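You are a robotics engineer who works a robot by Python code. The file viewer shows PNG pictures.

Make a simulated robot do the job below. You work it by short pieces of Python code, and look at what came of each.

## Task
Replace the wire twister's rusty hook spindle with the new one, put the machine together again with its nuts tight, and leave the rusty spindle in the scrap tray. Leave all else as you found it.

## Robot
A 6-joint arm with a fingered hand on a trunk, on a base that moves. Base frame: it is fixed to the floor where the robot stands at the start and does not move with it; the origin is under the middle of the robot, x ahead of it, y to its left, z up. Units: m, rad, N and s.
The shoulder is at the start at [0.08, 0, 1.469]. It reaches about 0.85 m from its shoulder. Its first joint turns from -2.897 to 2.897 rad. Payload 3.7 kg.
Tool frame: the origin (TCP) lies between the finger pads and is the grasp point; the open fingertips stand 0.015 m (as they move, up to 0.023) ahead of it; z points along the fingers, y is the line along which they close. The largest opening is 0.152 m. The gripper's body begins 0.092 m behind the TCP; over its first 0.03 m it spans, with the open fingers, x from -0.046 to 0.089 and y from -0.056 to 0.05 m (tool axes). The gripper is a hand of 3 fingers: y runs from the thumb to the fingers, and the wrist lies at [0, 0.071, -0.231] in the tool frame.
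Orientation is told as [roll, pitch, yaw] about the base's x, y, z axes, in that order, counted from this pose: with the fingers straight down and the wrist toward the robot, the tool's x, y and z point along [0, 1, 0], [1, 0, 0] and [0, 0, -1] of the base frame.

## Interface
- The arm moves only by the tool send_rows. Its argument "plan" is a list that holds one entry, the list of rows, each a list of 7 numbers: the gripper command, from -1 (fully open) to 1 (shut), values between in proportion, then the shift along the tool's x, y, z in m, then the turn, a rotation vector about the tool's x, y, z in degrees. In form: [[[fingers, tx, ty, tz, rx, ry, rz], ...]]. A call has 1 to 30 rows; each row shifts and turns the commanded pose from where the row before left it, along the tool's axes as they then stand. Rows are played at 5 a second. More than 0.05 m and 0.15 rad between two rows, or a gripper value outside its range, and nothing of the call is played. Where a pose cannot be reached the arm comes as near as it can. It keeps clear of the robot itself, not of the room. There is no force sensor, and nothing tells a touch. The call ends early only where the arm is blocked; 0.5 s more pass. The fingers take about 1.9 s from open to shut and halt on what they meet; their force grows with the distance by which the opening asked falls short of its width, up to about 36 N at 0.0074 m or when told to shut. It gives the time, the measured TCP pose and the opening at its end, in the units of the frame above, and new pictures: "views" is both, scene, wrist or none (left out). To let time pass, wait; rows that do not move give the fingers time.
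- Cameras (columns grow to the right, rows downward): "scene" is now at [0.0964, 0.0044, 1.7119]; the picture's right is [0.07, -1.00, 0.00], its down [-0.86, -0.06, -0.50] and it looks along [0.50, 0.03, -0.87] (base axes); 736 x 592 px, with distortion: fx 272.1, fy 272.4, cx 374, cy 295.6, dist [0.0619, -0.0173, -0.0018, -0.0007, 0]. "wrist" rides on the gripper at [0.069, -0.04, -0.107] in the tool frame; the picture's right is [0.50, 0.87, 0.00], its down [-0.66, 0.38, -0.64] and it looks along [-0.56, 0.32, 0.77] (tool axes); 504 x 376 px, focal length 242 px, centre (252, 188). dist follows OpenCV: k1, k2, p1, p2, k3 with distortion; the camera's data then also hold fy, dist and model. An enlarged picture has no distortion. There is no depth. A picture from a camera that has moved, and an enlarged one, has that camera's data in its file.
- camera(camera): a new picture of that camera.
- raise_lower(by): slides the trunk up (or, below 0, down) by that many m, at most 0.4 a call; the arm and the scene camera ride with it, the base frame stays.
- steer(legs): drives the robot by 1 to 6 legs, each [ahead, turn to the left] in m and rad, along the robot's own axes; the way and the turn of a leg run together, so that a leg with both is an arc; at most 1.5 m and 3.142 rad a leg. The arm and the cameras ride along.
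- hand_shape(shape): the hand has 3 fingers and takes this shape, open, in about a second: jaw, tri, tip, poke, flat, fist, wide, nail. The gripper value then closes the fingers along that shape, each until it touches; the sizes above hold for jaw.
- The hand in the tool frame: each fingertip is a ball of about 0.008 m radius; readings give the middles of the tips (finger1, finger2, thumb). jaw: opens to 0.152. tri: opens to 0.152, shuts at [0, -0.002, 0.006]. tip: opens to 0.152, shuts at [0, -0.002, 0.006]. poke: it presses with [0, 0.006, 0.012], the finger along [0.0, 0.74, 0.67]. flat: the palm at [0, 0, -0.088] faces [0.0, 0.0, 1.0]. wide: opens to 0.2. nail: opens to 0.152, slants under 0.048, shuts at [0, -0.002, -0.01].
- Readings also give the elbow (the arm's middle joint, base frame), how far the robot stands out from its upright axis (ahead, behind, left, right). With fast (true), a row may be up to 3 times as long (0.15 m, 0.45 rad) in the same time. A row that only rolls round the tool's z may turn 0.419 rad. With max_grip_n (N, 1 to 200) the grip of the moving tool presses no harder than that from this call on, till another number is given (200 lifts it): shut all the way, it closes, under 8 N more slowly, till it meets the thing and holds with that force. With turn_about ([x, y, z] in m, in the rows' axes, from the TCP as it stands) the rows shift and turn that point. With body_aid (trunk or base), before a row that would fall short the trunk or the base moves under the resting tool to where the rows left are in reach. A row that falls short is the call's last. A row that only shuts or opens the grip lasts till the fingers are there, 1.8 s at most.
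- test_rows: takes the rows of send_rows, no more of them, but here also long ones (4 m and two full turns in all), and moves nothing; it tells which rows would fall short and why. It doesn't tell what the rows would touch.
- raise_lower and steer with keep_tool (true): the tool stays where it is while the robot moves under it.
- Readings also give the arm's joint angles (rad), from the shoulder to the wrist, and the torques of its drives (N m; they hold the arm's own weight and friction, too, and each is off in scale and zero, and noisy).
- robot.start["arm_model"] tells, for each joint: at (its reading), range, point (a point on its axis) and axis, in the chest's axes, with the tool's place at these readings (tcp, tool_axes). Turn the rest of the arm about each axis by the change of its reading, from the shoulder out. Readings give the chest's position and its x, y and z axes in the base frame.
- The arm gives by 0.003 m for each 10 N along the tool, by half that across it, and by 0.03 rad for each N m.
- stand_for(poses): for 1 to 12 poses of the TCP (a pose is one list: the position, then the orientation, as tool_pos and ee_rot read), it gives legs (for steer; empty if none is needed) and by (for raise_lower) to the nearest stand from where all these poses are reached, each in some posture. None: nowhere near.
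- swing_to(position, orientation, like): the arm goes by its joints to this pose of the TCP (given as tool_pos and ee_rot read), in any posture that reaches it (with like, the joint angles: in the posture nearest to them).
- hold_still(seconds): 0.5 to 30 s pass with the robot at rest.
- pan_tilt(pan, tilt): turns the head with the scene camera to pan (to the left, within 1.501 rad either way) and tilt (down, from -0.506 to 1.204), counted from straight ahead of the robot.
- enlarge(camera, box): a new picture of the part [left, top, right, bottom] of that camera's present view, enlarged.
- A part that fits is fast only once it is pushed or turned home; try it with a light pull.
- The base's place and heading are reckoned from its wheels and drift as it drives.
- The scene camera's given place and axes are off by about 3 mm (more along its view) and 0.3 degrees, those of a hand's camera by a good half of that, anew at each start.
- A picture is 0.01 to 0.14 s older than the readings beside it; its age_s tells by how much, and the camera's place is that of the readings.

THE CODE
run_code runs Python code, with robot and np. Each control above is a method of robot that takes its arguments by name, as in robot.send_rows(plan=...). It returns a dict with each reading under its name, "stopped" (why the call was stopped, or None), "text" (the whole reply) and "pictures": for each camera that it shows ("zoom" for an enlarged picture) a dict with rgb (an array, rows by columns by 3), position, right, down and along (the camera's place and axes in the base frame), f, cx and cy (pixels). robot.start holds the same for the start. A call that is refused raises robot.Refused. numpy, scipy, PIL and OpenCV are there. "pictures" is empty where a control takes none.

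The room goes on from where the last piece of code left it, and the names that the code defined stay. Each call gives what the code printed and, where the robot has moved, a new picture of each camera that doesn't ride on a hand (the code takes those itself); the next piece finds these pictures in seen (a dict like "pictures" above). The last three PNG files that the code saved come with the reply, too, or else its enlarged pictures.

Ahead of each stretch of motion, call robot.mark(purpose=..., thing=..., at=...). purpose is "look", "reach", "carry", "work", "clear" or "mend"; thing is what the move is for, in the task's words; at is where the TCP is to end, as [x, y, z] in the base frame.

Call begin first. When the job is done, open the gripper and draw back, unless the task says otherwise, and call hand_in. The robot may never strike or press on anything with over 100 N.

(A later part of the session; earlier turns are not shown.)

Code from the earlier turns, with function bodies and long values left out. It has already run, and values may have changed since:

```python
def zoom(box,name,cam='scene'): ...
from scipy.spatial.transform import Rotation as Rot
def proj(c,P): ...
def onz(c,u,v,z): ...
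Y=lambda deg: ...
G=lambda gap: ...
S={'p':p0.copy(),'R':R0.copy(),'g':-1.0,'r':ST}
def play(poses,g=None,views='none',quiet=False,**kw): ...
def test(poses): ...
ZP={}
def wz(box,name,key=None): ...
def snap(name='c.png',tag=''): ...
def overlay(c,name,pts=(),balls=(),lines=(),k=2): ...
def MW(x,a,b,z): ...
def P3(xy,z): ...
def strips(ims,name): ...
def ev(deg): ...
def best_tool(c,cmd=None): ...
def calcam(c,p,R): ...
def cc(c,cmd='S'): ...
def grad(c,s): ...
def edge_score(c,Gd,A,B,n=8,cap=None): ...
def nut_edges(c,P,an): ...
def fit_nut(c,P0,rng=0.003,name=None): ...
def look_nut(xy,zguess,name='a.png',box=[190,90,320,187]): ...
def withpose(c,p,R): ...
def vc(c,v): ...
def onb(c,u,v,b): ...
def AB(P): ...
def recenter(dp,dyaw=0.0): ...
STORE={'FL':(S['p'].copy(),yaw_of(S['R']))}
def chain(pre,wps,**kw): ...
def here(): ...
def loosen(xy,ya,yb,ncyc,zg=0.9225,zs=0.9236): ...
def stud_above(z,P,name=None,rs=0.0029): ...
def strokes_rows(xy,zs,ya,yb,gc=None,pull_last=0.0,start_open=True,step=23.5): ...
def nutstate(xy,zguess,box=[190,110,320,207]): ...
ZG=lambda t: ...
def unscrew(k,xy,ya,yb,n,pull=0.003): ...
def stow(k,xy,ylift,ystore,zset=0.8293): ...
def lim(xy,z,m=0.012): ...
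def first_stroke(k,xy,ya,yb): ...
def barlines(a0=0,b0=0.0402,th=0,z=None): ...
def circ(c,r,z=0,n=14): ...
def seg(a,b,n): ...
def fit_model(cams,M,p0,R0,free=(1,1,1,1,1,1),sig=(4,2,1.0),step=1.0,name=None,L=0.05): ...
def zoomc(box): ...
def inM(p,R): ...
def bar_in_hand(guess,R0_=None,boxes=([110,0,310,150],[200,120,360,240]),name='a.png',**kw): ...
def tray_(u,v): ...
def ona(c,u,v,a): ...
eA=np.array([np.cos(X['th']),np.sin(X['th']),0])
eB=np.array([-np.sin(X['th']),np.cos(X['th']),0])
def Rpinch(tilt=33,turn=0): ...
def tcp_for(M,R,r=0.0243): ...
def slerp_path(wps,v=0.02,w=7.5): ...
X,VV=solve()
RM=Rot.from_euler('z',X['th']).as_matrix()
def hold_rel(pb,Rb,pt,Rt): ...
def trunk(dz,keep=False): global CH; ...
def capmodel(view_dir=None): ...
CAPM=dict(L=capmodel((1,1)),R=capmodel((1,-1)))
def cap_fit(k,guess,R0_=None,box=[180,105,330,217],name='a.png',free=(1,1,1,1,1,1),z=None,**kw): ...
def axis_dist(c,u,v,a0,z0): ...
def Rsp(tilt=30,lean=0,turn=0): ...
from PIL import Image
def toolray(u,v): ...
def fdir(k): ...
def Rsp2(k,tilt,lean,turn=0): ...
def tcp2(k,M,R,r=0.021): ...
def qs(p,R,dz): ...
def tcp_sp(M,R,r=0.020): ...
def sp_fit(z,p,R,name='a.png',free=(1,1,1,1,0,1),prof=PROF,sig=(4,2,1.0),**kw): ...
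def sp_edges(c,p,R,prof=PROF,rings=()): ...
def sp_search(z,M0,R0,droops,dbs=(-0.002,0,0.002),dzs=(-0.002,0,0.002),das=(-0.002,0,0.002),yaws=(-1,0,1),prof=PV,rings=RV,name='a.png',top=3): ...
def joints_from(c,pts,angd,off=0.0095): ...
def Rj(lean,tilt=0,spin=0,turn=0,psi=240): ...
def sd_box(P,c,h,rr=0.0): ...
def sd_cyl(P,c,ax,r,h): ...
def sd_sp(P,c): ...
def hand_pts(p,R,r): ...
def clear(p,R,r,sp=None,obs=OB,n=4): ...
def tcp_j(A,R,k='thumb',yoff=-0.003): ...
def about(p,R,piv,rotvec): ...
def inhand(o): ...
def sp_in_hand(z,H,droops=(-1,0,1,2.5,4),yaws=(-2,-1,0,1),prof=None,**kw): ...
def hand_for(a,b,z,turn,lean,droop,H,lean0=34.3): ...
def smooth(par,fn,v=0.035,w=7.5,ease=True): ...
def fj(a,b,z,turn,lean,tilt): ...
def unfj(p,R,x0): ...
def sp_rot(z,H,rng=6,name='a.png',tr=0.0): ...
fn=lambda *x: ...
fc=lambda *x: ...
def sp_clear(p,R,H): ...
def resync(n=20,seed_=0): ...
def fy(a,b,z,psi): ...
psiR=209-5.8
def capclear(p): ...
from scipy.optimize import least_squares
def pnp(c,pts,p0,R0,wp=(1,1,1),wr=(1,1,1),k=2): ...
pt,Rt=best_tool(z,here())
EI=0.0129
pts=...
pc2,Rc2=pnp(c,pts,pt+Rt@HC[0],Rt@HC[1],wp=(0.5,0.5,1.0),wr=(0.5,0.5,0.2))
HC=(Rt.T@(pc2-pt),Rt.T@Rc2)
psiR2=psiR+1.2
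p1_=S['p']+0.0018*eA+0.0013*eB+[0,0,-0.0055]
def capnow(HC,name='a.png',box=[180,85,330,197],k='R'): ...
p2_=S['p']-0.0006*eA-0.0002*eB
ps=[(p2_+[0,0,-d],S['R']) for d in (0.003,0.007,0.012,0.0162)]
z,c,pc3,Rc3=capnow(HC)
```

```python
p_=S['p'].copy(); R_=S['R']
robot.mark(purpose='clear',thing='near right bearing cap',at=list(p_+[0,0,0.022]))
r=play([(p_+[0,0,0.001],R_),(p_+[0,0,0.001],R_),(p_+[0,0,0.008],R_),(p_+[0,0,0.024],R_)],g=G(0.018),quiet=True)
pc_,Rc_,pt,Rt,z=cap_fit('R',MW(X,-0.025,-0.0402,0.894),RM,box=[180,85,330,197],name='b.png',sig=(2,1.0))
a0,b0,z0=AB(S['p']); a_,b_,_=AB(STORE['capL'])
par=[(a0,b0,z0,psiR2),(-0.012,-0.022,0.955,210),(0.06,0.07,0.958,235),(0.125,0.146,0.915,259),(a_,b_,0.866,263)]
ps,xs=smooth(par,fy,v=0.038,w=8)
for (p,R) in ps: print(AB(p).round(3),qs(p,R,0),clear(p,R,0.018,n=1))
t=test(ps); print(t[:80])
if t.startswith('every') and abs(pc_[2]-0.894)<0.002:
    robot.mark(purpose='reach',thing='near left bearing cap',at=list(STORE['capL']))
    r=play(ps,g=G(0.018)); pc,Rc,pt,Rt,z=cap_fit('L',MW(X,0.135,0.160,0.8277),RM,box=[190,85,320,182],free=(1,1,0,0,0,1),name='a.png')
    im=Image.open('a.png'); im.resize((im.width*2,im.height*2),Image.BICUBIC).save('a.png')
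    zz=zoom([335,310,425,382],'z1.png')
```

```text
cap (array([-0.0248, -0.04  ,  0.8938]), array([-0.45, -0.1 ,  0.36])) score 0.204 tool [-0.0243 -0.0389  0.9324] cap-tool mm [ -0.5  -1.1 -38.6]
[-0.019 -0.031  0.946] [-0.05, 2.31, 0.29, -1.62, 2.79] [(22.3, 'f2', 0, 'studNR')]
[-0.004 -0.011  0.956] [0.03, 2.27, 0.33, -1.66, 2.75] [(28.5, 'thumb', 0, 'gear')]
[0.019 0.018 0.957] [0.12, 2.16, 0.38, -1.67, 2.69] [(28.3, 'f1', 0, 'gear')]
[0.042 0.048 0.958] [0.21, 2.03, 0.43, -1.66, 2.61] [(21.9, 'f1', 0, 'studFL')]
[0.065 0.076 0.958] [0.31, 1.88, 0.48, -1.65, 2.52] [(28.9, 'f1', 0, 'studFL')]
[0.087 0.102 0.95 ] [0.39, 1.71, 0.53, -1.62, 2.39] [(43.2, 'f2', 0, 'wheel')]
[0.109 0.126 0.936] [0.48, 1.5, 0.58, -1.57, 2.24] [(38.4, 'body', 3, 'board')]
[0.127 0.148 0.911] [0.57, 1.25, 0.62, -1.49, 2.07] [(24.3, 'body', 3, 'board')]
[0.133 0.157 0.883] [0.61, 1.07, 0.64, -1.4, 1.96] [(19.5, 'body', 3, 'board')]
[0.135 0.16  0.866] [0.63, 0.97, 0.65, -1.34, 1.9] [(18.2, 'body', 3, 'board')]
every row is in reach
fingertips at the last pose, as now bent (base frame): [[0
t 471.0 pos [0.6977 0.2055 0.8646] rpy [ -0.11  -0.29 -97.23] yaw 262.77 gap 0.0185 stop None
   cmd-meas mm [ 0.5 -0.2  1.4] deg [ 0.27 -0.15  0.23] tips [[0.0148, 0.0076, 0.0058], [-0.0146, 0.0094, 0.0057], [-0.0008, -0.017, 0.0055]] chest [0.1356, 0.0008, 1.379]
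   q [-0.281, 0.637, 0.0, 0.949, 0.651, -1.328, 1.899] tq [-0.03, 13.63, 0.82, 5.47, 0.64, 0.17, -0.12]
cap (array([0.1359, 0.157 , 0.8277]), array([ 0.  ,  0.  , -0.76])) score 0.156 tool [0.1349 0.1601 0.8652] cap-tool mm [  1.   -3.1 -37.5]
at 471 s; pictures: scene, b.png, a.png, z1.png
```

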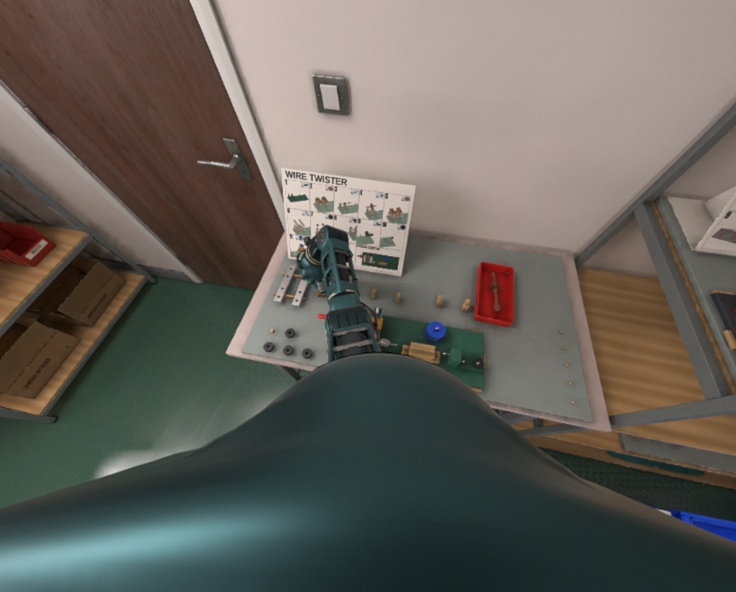

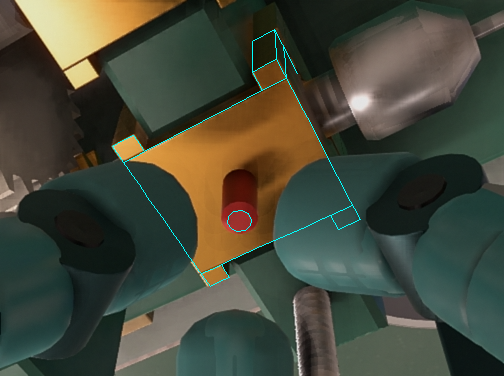

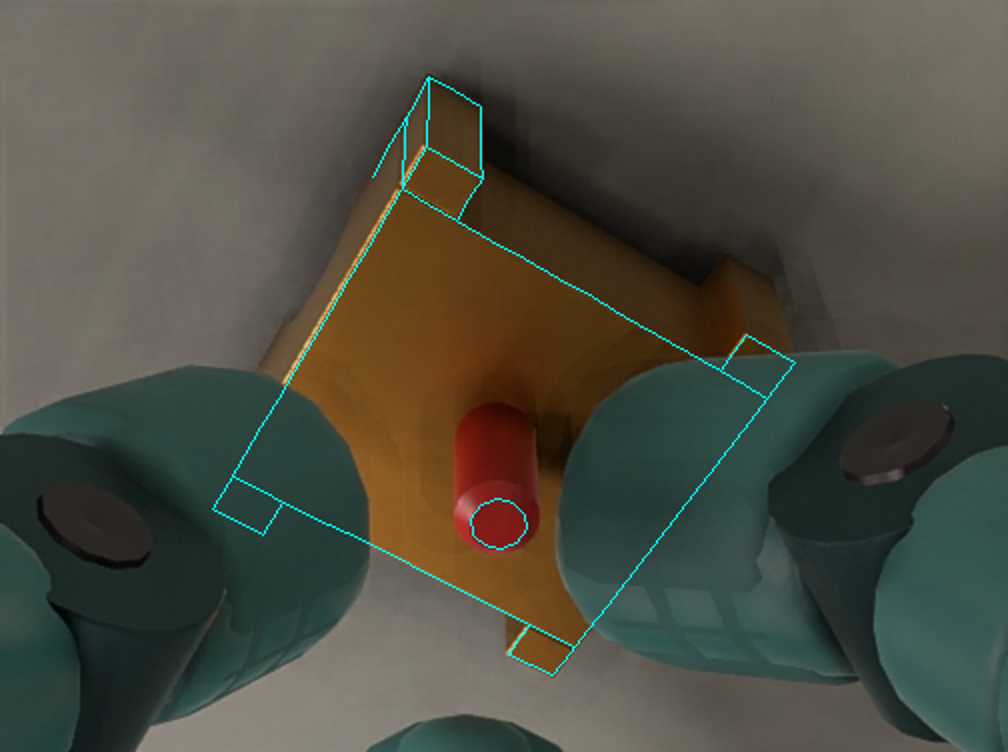

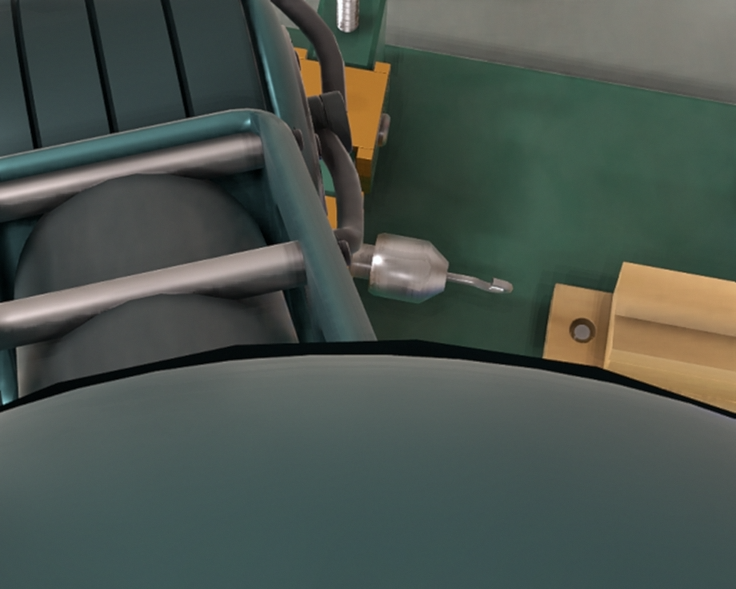

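```python
pg=S['p']+(pc-pt)*[1,1,0]-0.0004*eA; pg[2]=0.8433
robot.mark(purpose='reach',thing='near left bearing cap',at=list(pg))
RL=Y(263)
r=play([(pg+[0,0,0.012],RL),(pg+[0,0,0.003],RL),(pg,RL),(pg,RL),(pg,RL)],g=[G(0.018)]*3+[1.0,1.0],max_grip_n=12)
pc1,Rc1,pt1,Rt1,z=cap_fit('L',pc,Rc,free=(1,1,0,0,0,1),name='b.png')
HC=(Rt1.T@(pc1-pt1),Rt1.T@Rc1)
a0,b0,z0=AB(S['p']); psiL=263.5
par=[(a0,b0,z0+0.004,263),(a0-0.002,b0-0.002,0.878,263),(0.115,0.14,0.945,263),(0.05,0.09,0.968,263),(-0.013,0.048,0.960,psiL),(-0.0245,0.0402,0.929,psiL)]
ps,xs=smooth(par,fy,v=0.032,w=8); ps=[fy(*par[0])]+ps
for (p,R) in ps: print(AB(p).round(3),qs(p,R,0),capclear(p),clear(p,R,0.011,n=1))
pe,Re=fy(-0.025,0.0402,0.909,psiL); print(qs(pe,Re,0),clear(pe,Re,0.011,n=2),clear(pe,Re,0.017,n=2))
t=test(ps+[(pe,Re)]); print(t[:80])
if t.startswith('every') and r['finger_gap']<0.006:
    robot.mark(purpose='carry',thing='near left bearing cap',at=list(pe))
    r=play(ps); z=wz([180,85,330,197],'a.png','capLover')
```

```text
t 473.1 pos [0.6979 0.2032 0.8438] rpy [  0.06  -0.17 -97.12] yaw 262.88 gap 0.0036 stop None
   cmd-meas mm [ 0.5 -1.  -0.5] deg [0.18 0.04 0.12] tips [[0.008, 0.0049, 0.0058], [-0.0059, 0.0046, 0.0046], [-0.0008, -0.0101, 0.0063]] chest [0.1357, 0.0006, 1.379]
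   q [-0.276, 0.644, 0.0, 0.855, 0.667, -1.26, 1.84] tq [-0.39, 13.44, 0.83, 5.26, 0.61, 0.2, -0.15]
cap (array([0.1374, 0.1585, 0.8277]), array([ 0.  ,  0.  , -1.27])) score 0.131 tool [0.1356 0.1573 0.8436] cap-tool mm [  1.9   1.1 -15.9]
[0.136 0.157 0.847] [0.64, 0.88, 0.67, -1.28, 1.84] (3.7, 'mat') [(17.6, 'body', 3, 'board')]
[0.135 0.156 0.862] [0.63, 0.96, 0.66, -1.33, 1.89] (17.9, 'mat') [(18.2, 'body', 3, 'board')]
[0.133 0.154 0.887] [0.61, 1.09, 0.65, -1.42, 1.95] (43.0, 'mat') [(20.6, 'body', 3, 'board')]
[0.127 0.149 0.917] [0.59, 1.24, 0.64, -1.53, 2.03] (55.0, 'wheel') [(26.6, 'body', 3, 'board')]
[0.115 0.14  0.945] [0.56, 1.4, 0.64, -1.64, 2.1] (51.4, 'wheel') [(38.2, 'body', 3, 'board')]
[0.093 0.123 0.959] [0.49, 1.58, 0.66, -1.74, 2.15] (41.3, 'wheel') [(58.9, 'f2', 0, 'wheel')]
[0.069 0.104 0.966] [0.42, 1.73, 0.68, -1.82, 2.19] (32.5, 'wheel') [(52.1, 'f2', 0, 'wheel')]
[0.043 0.085 0.968] [0.35, 1.87, 0.7, -1.87, 2.21] (26.8, 'studFL') [(45.0, 'f1', 0, 'studFL')]
[0.017 0.068 0.966] [0.27, 1.98, 0.72, -1.92, 2.22] (23.4, 'studFL') [(42.9, 'f1', 0, 'studFL')]
[-0.009  0.05   0.961] [0.18, 2.09, 0.73, -1.95, 2.22] (26.0, 'farcapL') [(40.4, 'f2', 0, 'studNL')]
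[-0.022  0.042  0.943] [0.12, 2.09, 0.73, -1.92, 2.17] (13.8, 'studNL') [(19.3, 'f2', 0, 'studNL')]
[-0.024  0.04   0.929] [0.09, 2.07, 0.72, -1.88, 2.13] (5.4, 'midpostL') [(10.6, 'f2', 4, 'studNL')]
[0.06, 2.02, 0.7, -1.82, 2.08] [(3.9, 'f2', 11, 'studNL'), (5.3, 'f1', 0, 'midpostL')] [(3.3, 'f1', 0, 'midpostL'), (3.3, 'f2', 0, 'nearpostL')]
every row is in reach
fingertips at the last pose, as now bent (base frame): [[0
t 475.9 pos [0.5253 0.1061 0.9284] rpy [  0.06   0.   -96.6 ] yaw 263.4 gap 0.0002 stop None
   cmd-meas mm [-0.6  0.8  0.6] deg [0.01 0.06 0.1 ] tips [[0.0062, 0.0034, 0.007], [-0.0029, 0.002, 0.0067], [-0.0003, -0.0071, 0.006]] chest [0.1357, 0.0006, 1.379]
   q [-0.119, 0.089, 0.0, 2.068, 0.714, -1.873, 2.128] tq [-0.75, 6.65, 0.73, 5.2, 0.39, 0.18, -0.04]
capLover {'f': 812.2, 'cx': 241.9, 'cy': 345.8}
at 476 s; pictures: scene, b.png, a.png
```

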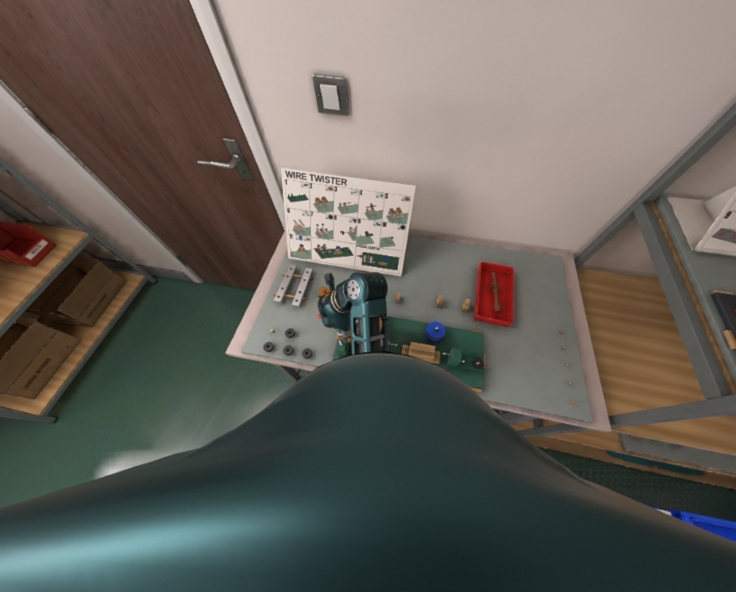

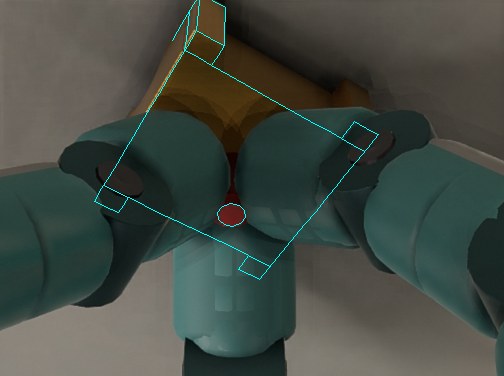

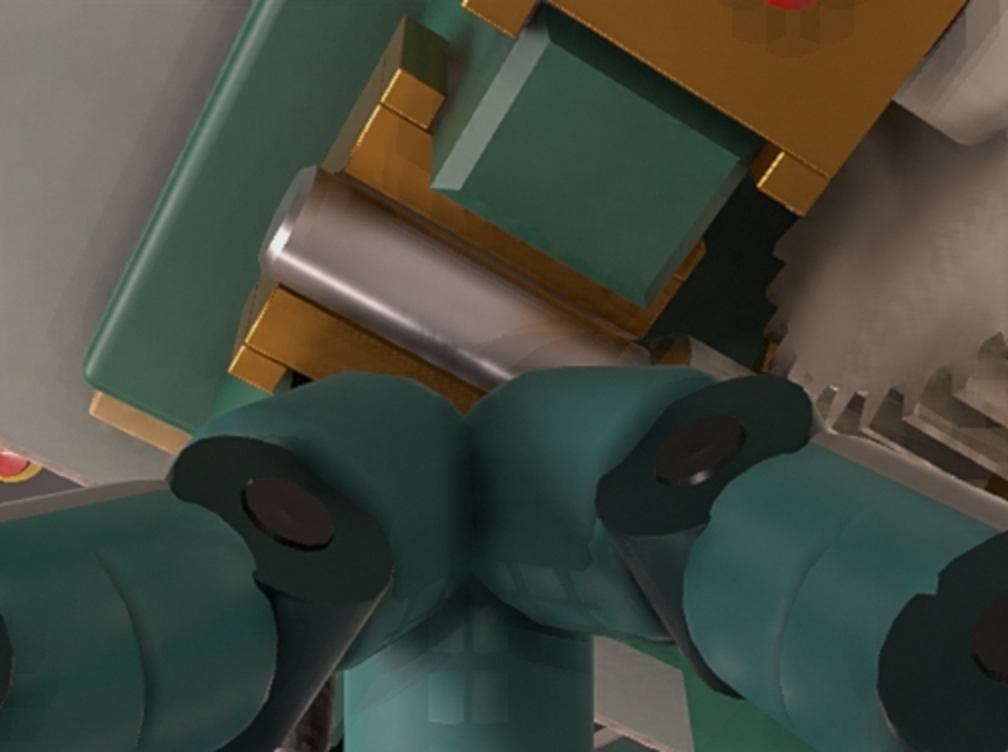

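```python
zz=zoom([295,265,365,321],'z1.png'); c=snap('c.png','empty')
```

```text
pic 31 empty
at 476 s; pictures: z1.png, c.png
```

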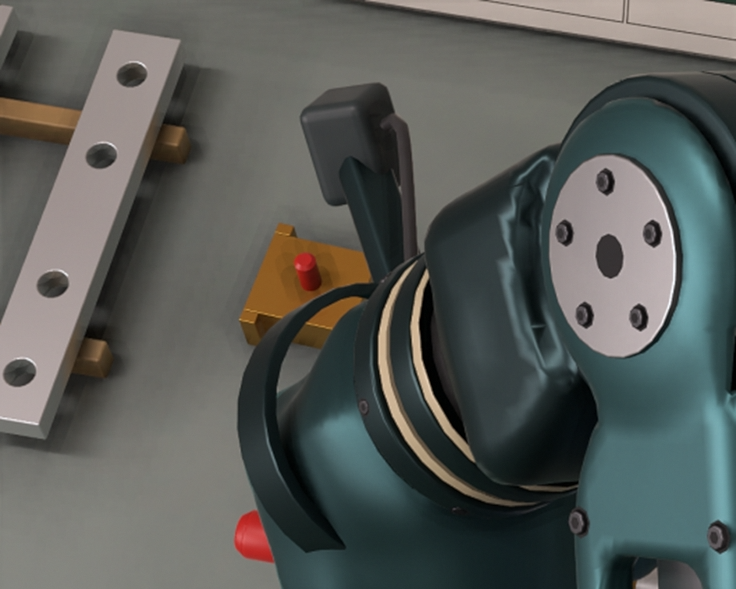

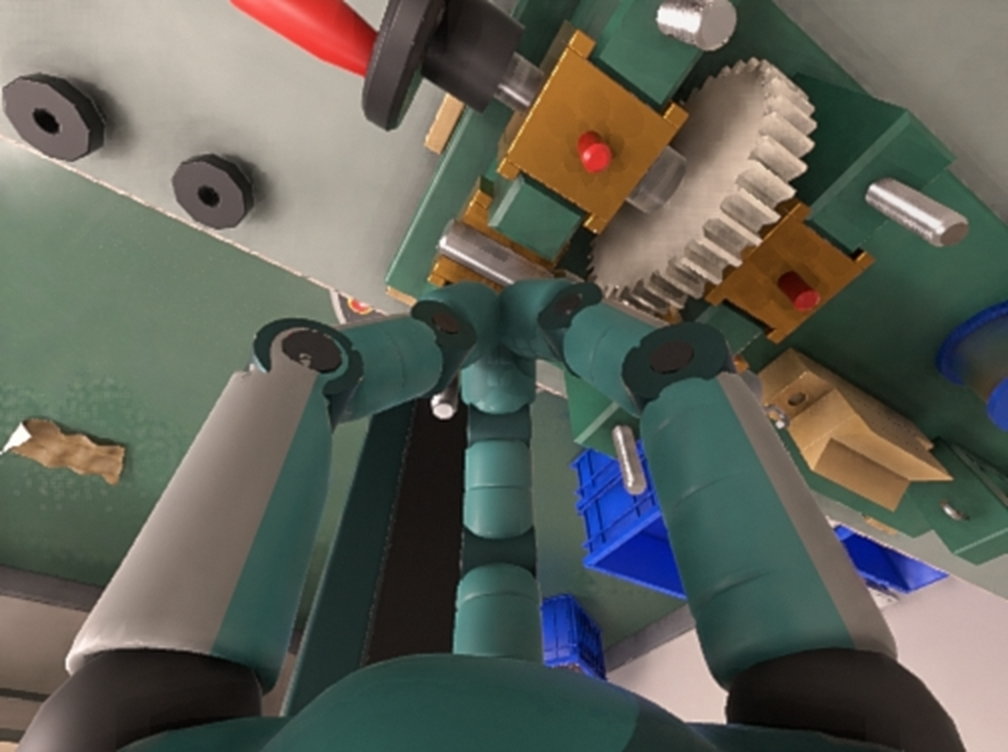

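```python
a0,b0,z0=AB(S['p'])
par=[(a0,b0,z0,psiL),(-0.012,0.05,0.950,263),(0.06,0.10,0.953,263),(0.125,0.15,0.91,263),(0.137,0.159,0.864,263)]
ps,xs=smooth(par,fy,v=0.04,w=8)
print(min(clear(p,R,0.017,n=1)[0] for p,R in ps))
t=test(ps); print(t[:40])
if t.startswith('every'):
    robot.mark(purpose='mend',thing='near left bearing cap',at=list(MW(X,0.137,0.159,0.8425)))
    r=play(ps,g=G(0.018)); pc,Rc,pt,Rt,z=cap_fit('L',MW(X,0.1385,0.159,0.8277),RM,box=[190,85,320,182],free=(1,1,0,0,0,1),name='a.png',sig=(8,4,2,1))
    im=Image.open('a.png'); im.resize((im.width*2,im.height*2),Image.BICUBIC).save('a.png')
```

```text
(16.2, 'body', 3, 'board')
every row is in reach
fingertips at the 
t 478.0 pos [0.7009 0.2045 0.863 ] rpy [  0.    -0.11 -96.6 ] yaw 263.4 gap 0.0169 stop None
   cmd-meas mm [-0.9 -0.4  1. ] deg [ 0.11 -0.01 -0.4 ] tips [[0.0147, 0.0081, 0.0057], [-0.0139, 0.0087, 0.0055], [-0.0005, -0.0168, 0.0059]] chest [0.1356, 0.0006, 1.379]
   q [-0.276, 0.649, 0.0, 0.918, 0.658, -1.321, 1.876] tq [-0.18, 13.75, 0.72, 5.47, 0.61, 0.01, -0.07]
cap (array([0.1398, 0.1489, 0.8277]), array([ 0.  ,  0.  , 18.16])) score 0.104 tool [0.1374 0.1592 0.8632] cap-tool mm [  2.4 -10.3 -35.5]
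at 478 s; pictures: scene, a.png
```

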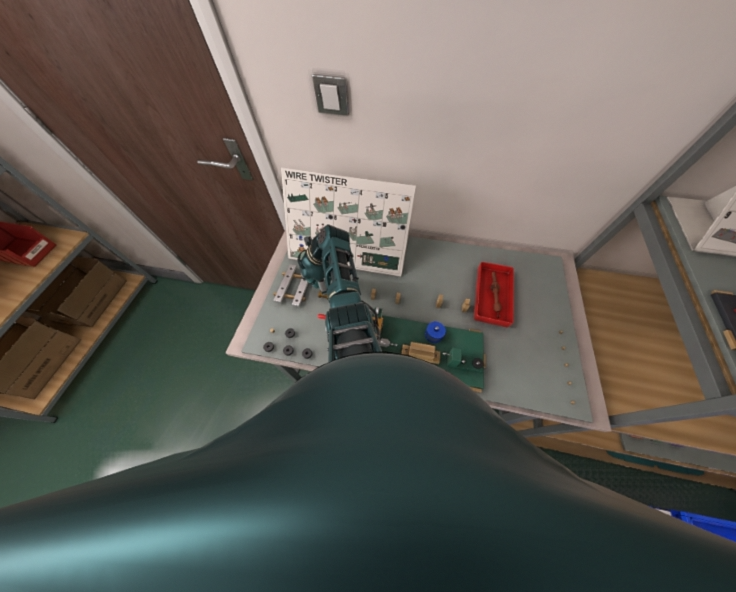

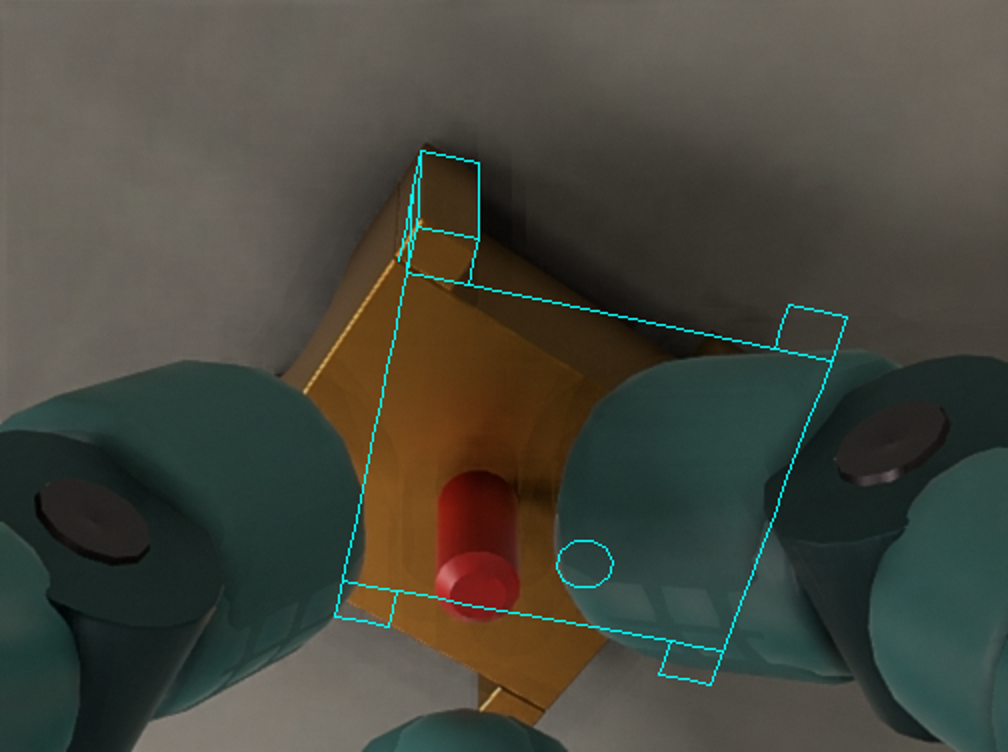

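```python
c=cc(z); P=onz(c,481/2,590/2,0.8417); print(AB(P))
pc,Rc,pt,Rt,z=cap_fit('L',np.r_[P[:2],0.8277],Rot.from_euler('z',-2,degrees=True).as_matrix()@RM,box=[190,85,320,182],free=(1,1,0,0,0,1),name='a.png',sig=(2,1),z=z)
im=Image.open('a.png'); im.resize((im.width*2,im.height*2),Image.BICUBIC).save('a.png')
```

```text
[0.1334 0.1548 0.8417]
cap (array([0.1331, 0.1547, 0.8277]), array([ 0.  ,  0.  , -3.04])) score 0.144 tool [0.1374 0.1592 0.8632] cap-tool mm [ -4.3  -4.5 -35.5]
at 478 s; pictures: a.png
```

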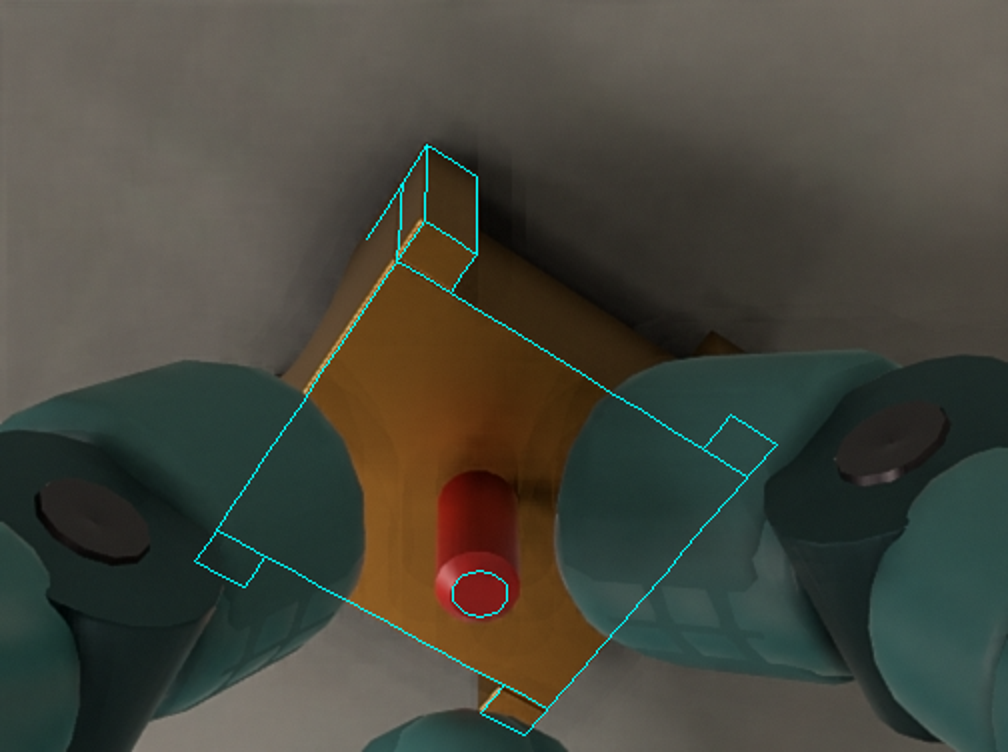

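```python
RL=Y(260.5)
pg=S['p']+(pc-pt)*[1,1,0]+0.0003*eA; pg[2]=0.8421
robot.mark(purpose='mend',thing='near left bearing cap',at=list(pg))
r=play([(pg+[0,0,0.012],RL),(pg+[0,0,0.003],RL),(pg,RL),(pg,RL),(pg,RL)],g=[G(0.018)]*3+[1.0,1.0],max_grip_n=11)
pc1,Rc1,pt1,Rt1,z=cap_fit('L',pc,Rc,free=(1,1,0,0,0,1),name='b.png',sig=(2,1))
HC=(Rt1.T@(pc1-pt1),Rt1.T@Rc1)
robot.mark(purpose='carry',thing='near left bearing cap',at=list(MW(X,-0.025,0.0402,0.909)))
r=play([(pg+[0,0,0.003],RL),(pg+[0,0,0.008],RL),(pg+[0,0,0.012],RL)])
z,c,pc3,Rc3=capnow(HC,k='L')
```

```text
t 479.8 pos [0.697  0.2    0.8444] rpy [  0.29   0.   -99.12] yaw 260.88 gap 0.003 stop None
   cmd-meas mm [-1.5  0.2 -2.3] deg [ 0.05  0.28 -0.38] tips [[0.008, 0.0039, 0.0071], [-0.0094, 0.0053, 0.0071], [-0.0001, -0.012, 0.007]] chest [0.1353, -0.0002, 1.3817]
   q [-0.271, 0.621, 0.0, 0.899, 0.661, -1.255, 1.874] tq [-0.38, 11.33, 0.79, 3.69, 0.36, -0.26, 0.04]
cap (array([0.1337, 0.1554, 0.8277]), array([ 0.  ,  0.  , -3.53])) score 0.126 tool [0.1339 0.1545 0.8437] cap-tool mm [ -0.2   1.  -16. ]
t 480.8 pos [0.6951 0.2003 0.8546] rpy [  0.    -0.17 -99.12] yaw 260.88 gap 0.0034 stop None
   cmd-meas mm [ 0.4 -0.1 -0.5] deg [ 0.17 -0.03 -0.38] tips [[0.0064, 0.0035, 0.0047], [-0.0074, 0.0042, 0.0068], [-0.0002, -0.0102, 0.0056]] chest [0.1362, 0.0007, 1.3796]
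   q [-0.271, 0.609, 0.0, 0.96, 0.651, -1.297, 1.909] tq [-0.32, 14.32, 0.78, 5.42, 0.55, 0.06, -0.05]
cap by hand (array([0.1325, 0.1553, 0.8382]), array([-0.11,  0.25, -3.53]))
at 481 s; pictures: scene, b.png, a.png
```

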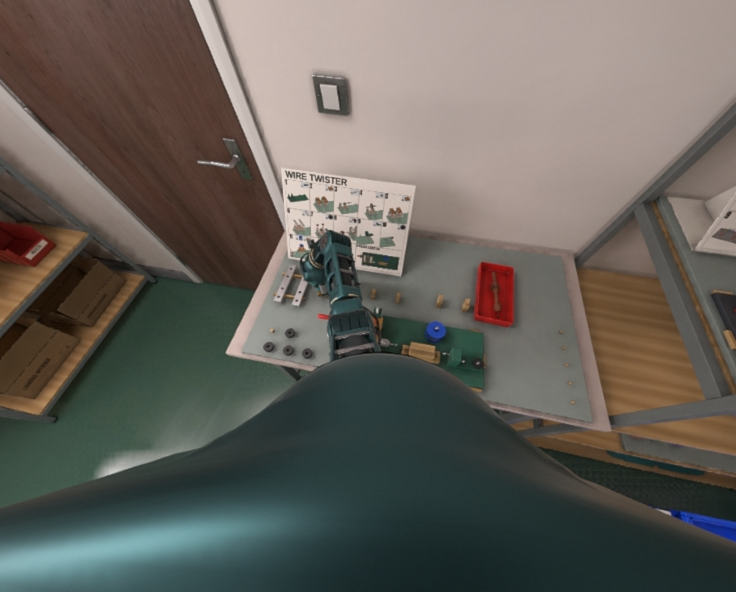

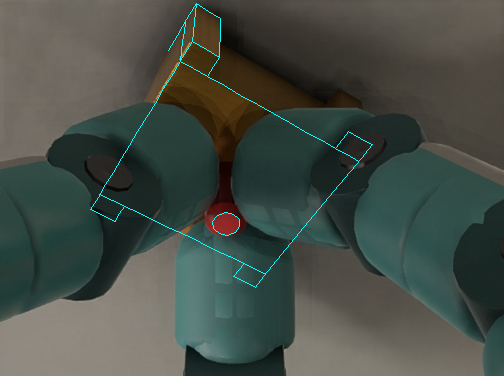

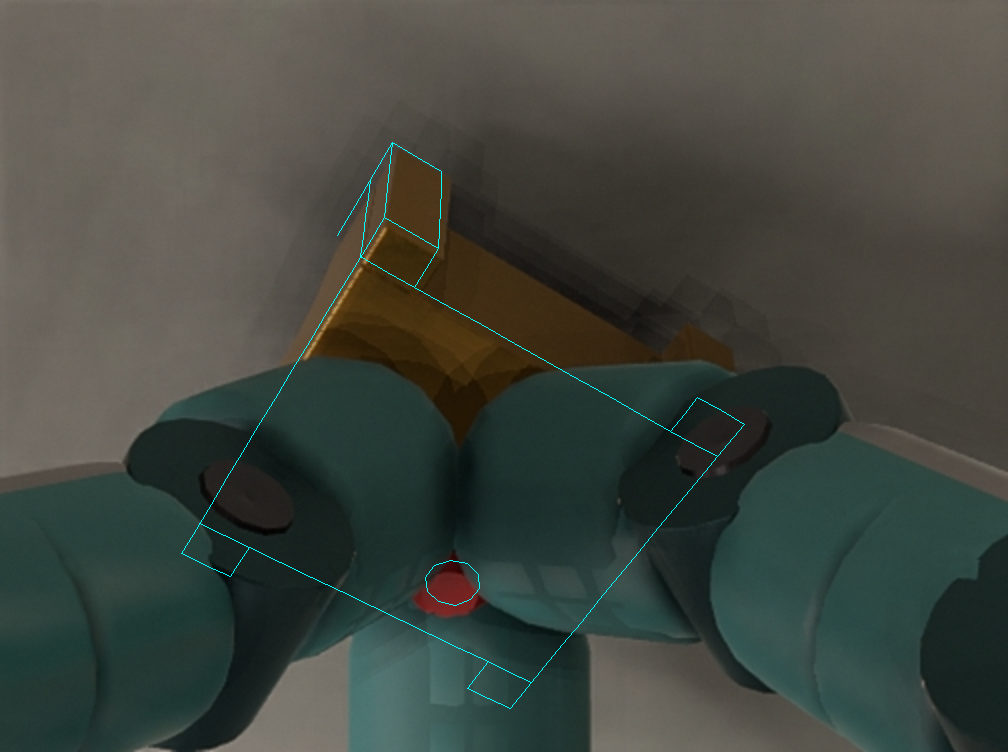

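```python
a0,b0,z0=AB(S['p']); psiL=264.0
par=[(a0,b0,z0,260.5),(a0-0.003,b0-0.002,0.885,260.7),(0.113,0.138,0.945,261.5),(0.05,0.09,0.967,263),(-0.013,0.047,0.958,psiL),(-0.0247,0.0397,0.928,psiL)]
ps,xs=smooth(par,fy,v=0.028,w=8)
print(min(capclear(p) for p,R in ps))
t=test(ps); print(t[:30])
if t.startswith('every'):
    r=play(ps); z=wz([180,85,330,197],'a.png','capLover')
```

```text
(4.4, 'midpostL')
every row is in reach
fingerti
t 483.8 pos [0.524  0.1067 0.9284] rpy [  0.    -0.17 -96.2 ] yaw 263.8 gap 0.0033 stop None
   cmd-meas mm [ 0.4 -0.3 -0.4] deg [ 0.17 -0.02  0.2 ] tips [[0.0064, 0.0035, 0.0047], [-0.0074, 0.0042, 0.0068], [-0.0002, -0.0102, 0.0056]] chest [0.1361, 0.0006, 1.3796]
   q [-0.124, 0.086, 0.0, 2.073, 0.714, -1.88, 2.126] tq [-0.48, 7.5, 0.77, 5.21, 0.53, 0.16, -0.05]
capLover {'f': 812.2, 'cx': 241.9, 'cy': 345.8}
at 484 s; pictures: scene, a.png
```

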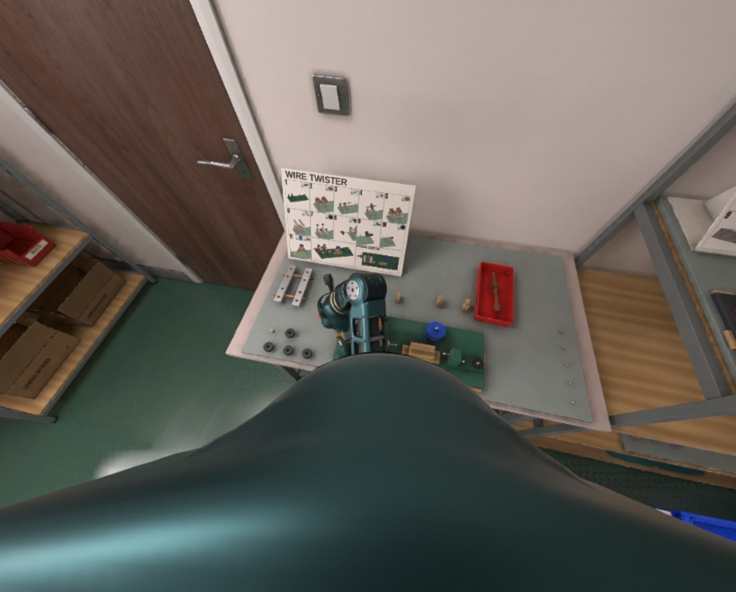

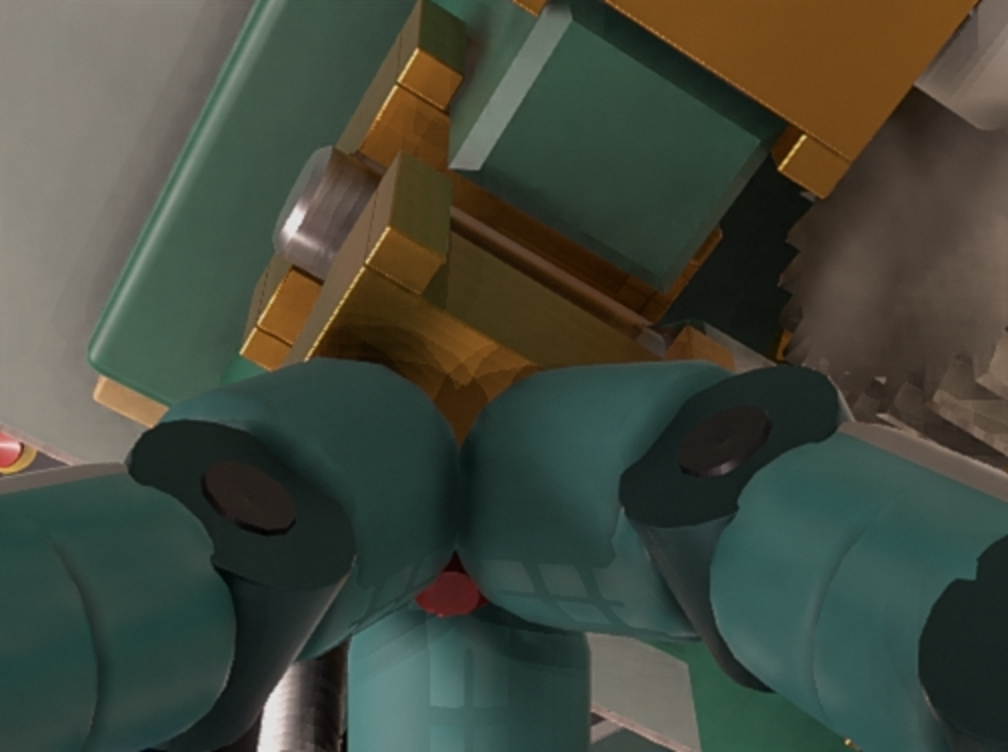

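```python
z=ZP['capLover']; pt,Rt=best_tool(z,here()); c=calcam(z,pt,Rt)
pts=[((0.019,0.0179,0),(390,228)),((0.019,EI,0),(444,259)),((0.0151,EI,0),(420,296)),((0.0151,0.0179,0),(365,265)),((0.019,0.0179,-0.0157),(400,152)),((0.019,EI,-0.0157),(453,180)),((0.019,-EI,-0.0157),(690,326)),((0.019,-0.0179,-0.0157),(733,350)),((0,0,0.014),(450,594))]
pc2,Rc2=pnp(c,pts,pt+Rt@HC[0],Rt@HC[1],wp=(0.5,0.5,0.7),wr=(0.5,0.5,0.2)); print('cap',inM(pc2,Rc2),'bottom',AB(pc2-0.0157*Rc2[:,2]).round(4),'tool',AB(pt))
for nm,uv,zz in (('mid post',[(573,12),(480,170),(668,292),(759,138)],0.892),('lower ear',[(417,49),(463,76),(444,111),(398,84)],0.8777),('lower near ear',[(241,355),(257,327)],0.8777),('far cap ear',[(779,167),(825,197),(852,160),(804,133)],0.894)):
    print(nm,[AB(onz(c,u/2,v/2,zz))[:2].round(4).tolist() for u,v in uv])
overlay(c,'a.png',lines=[e@Rc2.T+pc2 for e in CAPM['L']],k=2)
```

```text
resid px [[-0.3, -0.4], [-0.2, 0.0], [-0.5, 0.4], [0.2, 0.5], [1.1, -0.8], [-0.7, 0.2], [-0.2, -0.4], [-0.1, 0.7], [0.7, -0.3]]
cap (array([-0.0259,  0.0403,  0.9129]), array([-1.55, -0.89, -0.6 ])) bottom [-0.0257  0.0399  0.8972] tool [-0.0253  0.04    0.9282]
mid post [[0.0097, 0.0502], [-0.0062, 0.0498], [-0.0072, 0.0283], [0.0092, 0.03]]
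lower ear [[-0.0042, 0.058], [-0.0041, 0.053], [-0.008, 0.0528], [-0.008, 0.0579]]
lower near ear [[-0.0421, 0.0582], [-0.0382, 0.0582]]
far cap ear [[0.0085, 0.0276], [0.0084, 0.0223], [0.0124, 0.0224], [0.0121, 0.0276]]
at 484 s; pictures: a.png
```

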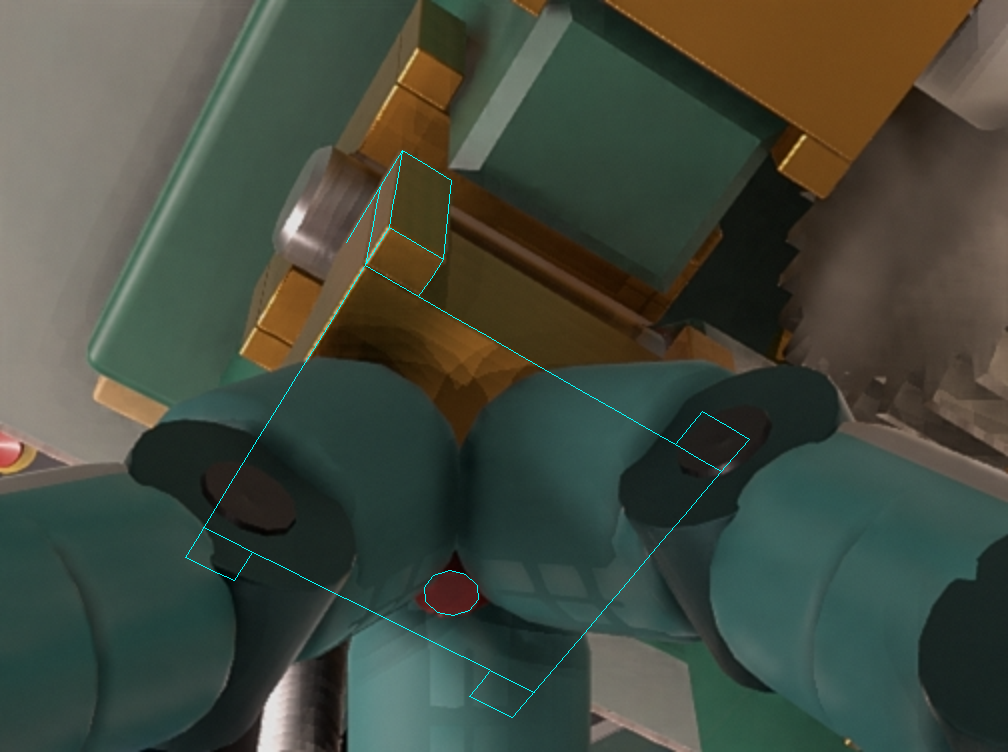

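```python
HC=(Rt.T@(pc2-pt),Rt.T@Rc2)
RL2=Rot.from_rotvec(np.radians(0.7*eA+0.4*eB)).as_matrix()@Y(psiL+0.6); p1_=S['p']+0.0020*eA+0.0000*eB+[0,0,-0.0032]
r=play([(p1_,RL2)])
z,c,pc3,Rc3=capnow(HC,k='L'); ZC=z; print('bottom',AB(pc3-0.0157*Rc3[:,2]).round(4))
```

```text
t 484.5 pos [0.5259 0.1069 0.9257] rpy [ -0.52   0.57 -95.28] yaw 264.72 gap 0.0033 stop None
   cmd-meas mm [ 0.5 -0.7 -0.9] deg [ 0.13 -0.15 -0.12] tips [[0.0064, 0.0035, 0.0047], [-0.0074, 0.0042, 0.0068], [-0.0002, -0.0102, 0.0056]] chest [0.1364, 0.0005, 1.3796]
   q [-0.11, 0.096, 0.0, 2.046, 0.737, -1.881, 2.107] tq [-0.79, 6.62, 0.76, 4.85, 0.49, 0.28, -0.09]
cap by hand (array([-0.0237,  0.0404,  0.91  ]), array([-0.8 , -0.34,  0.22]))
bottom [-0.0236  0.0402  0.8943]
at 485 s; pictures: scene, a.png
```

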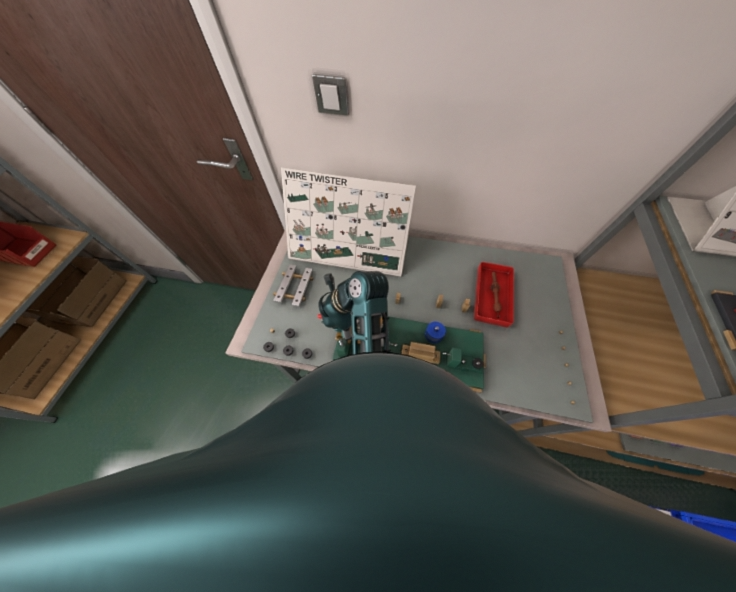

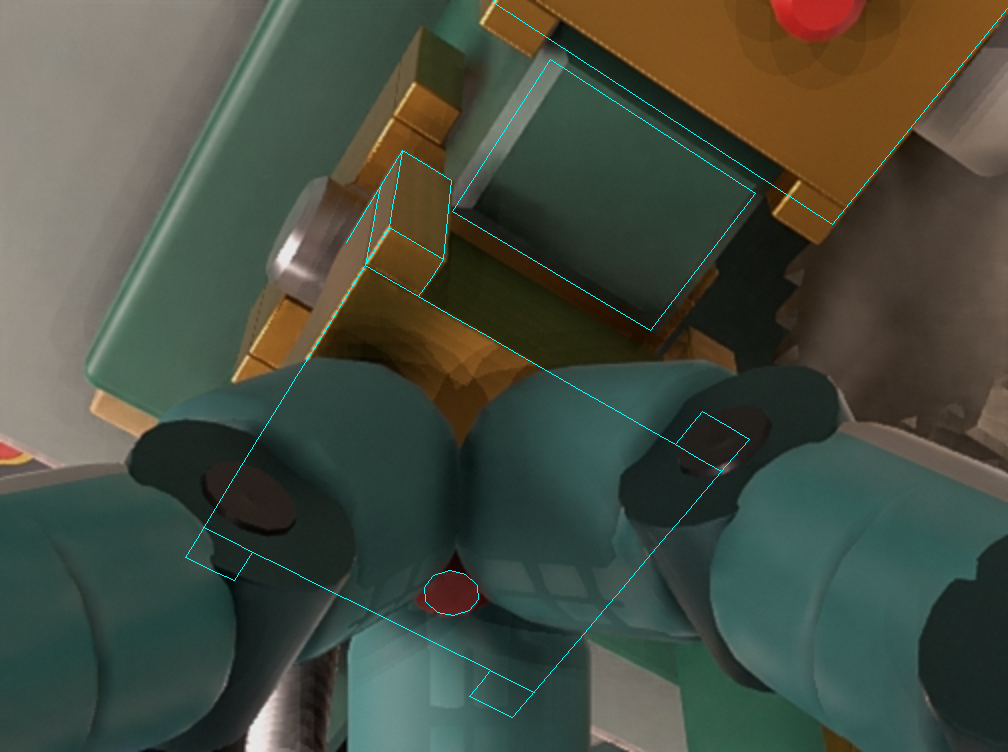

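```python
p2_=S['p']-0.0002*eA-0.0004*eB
ps=[(p2_+[0,0,-d],S['R']) for d in (0.003,0.007,0.012,0.0166)]
r=play(ps); z,c,pc3,Rc3=capnow(HC,k='L')
```

```text
t 485.8 pos [0.5264 0.1048 0.9087] rpy [ -0.46   0.57 -95.28] yaw 264.72 gap 0.0034 stop None
   cmd-meas mm [-0.3  1.  -0.5] deg [ 0.13 -0.09 -0.12] tips [[0.0066, 0.0041, 0.006], [-0.0074, 0.0042, 0.0068], [-0.0002, -0.0102, 0.0056]] chest [0.1359, 0.0005, 1.3797]
   q [-0.108, 0.075, 0.0, 2.004, 0.724, -1.836, 2.059] tq [-0.25, 5.57, 0.83, 4.84, 0.54, 0.01, -0.03]
cap by hand (array([-0.0238,  0.0393,  0.893 ]), array([-0.8 , -0.41,  0.22]))
at 486 s; pictures: scene, a.png
```

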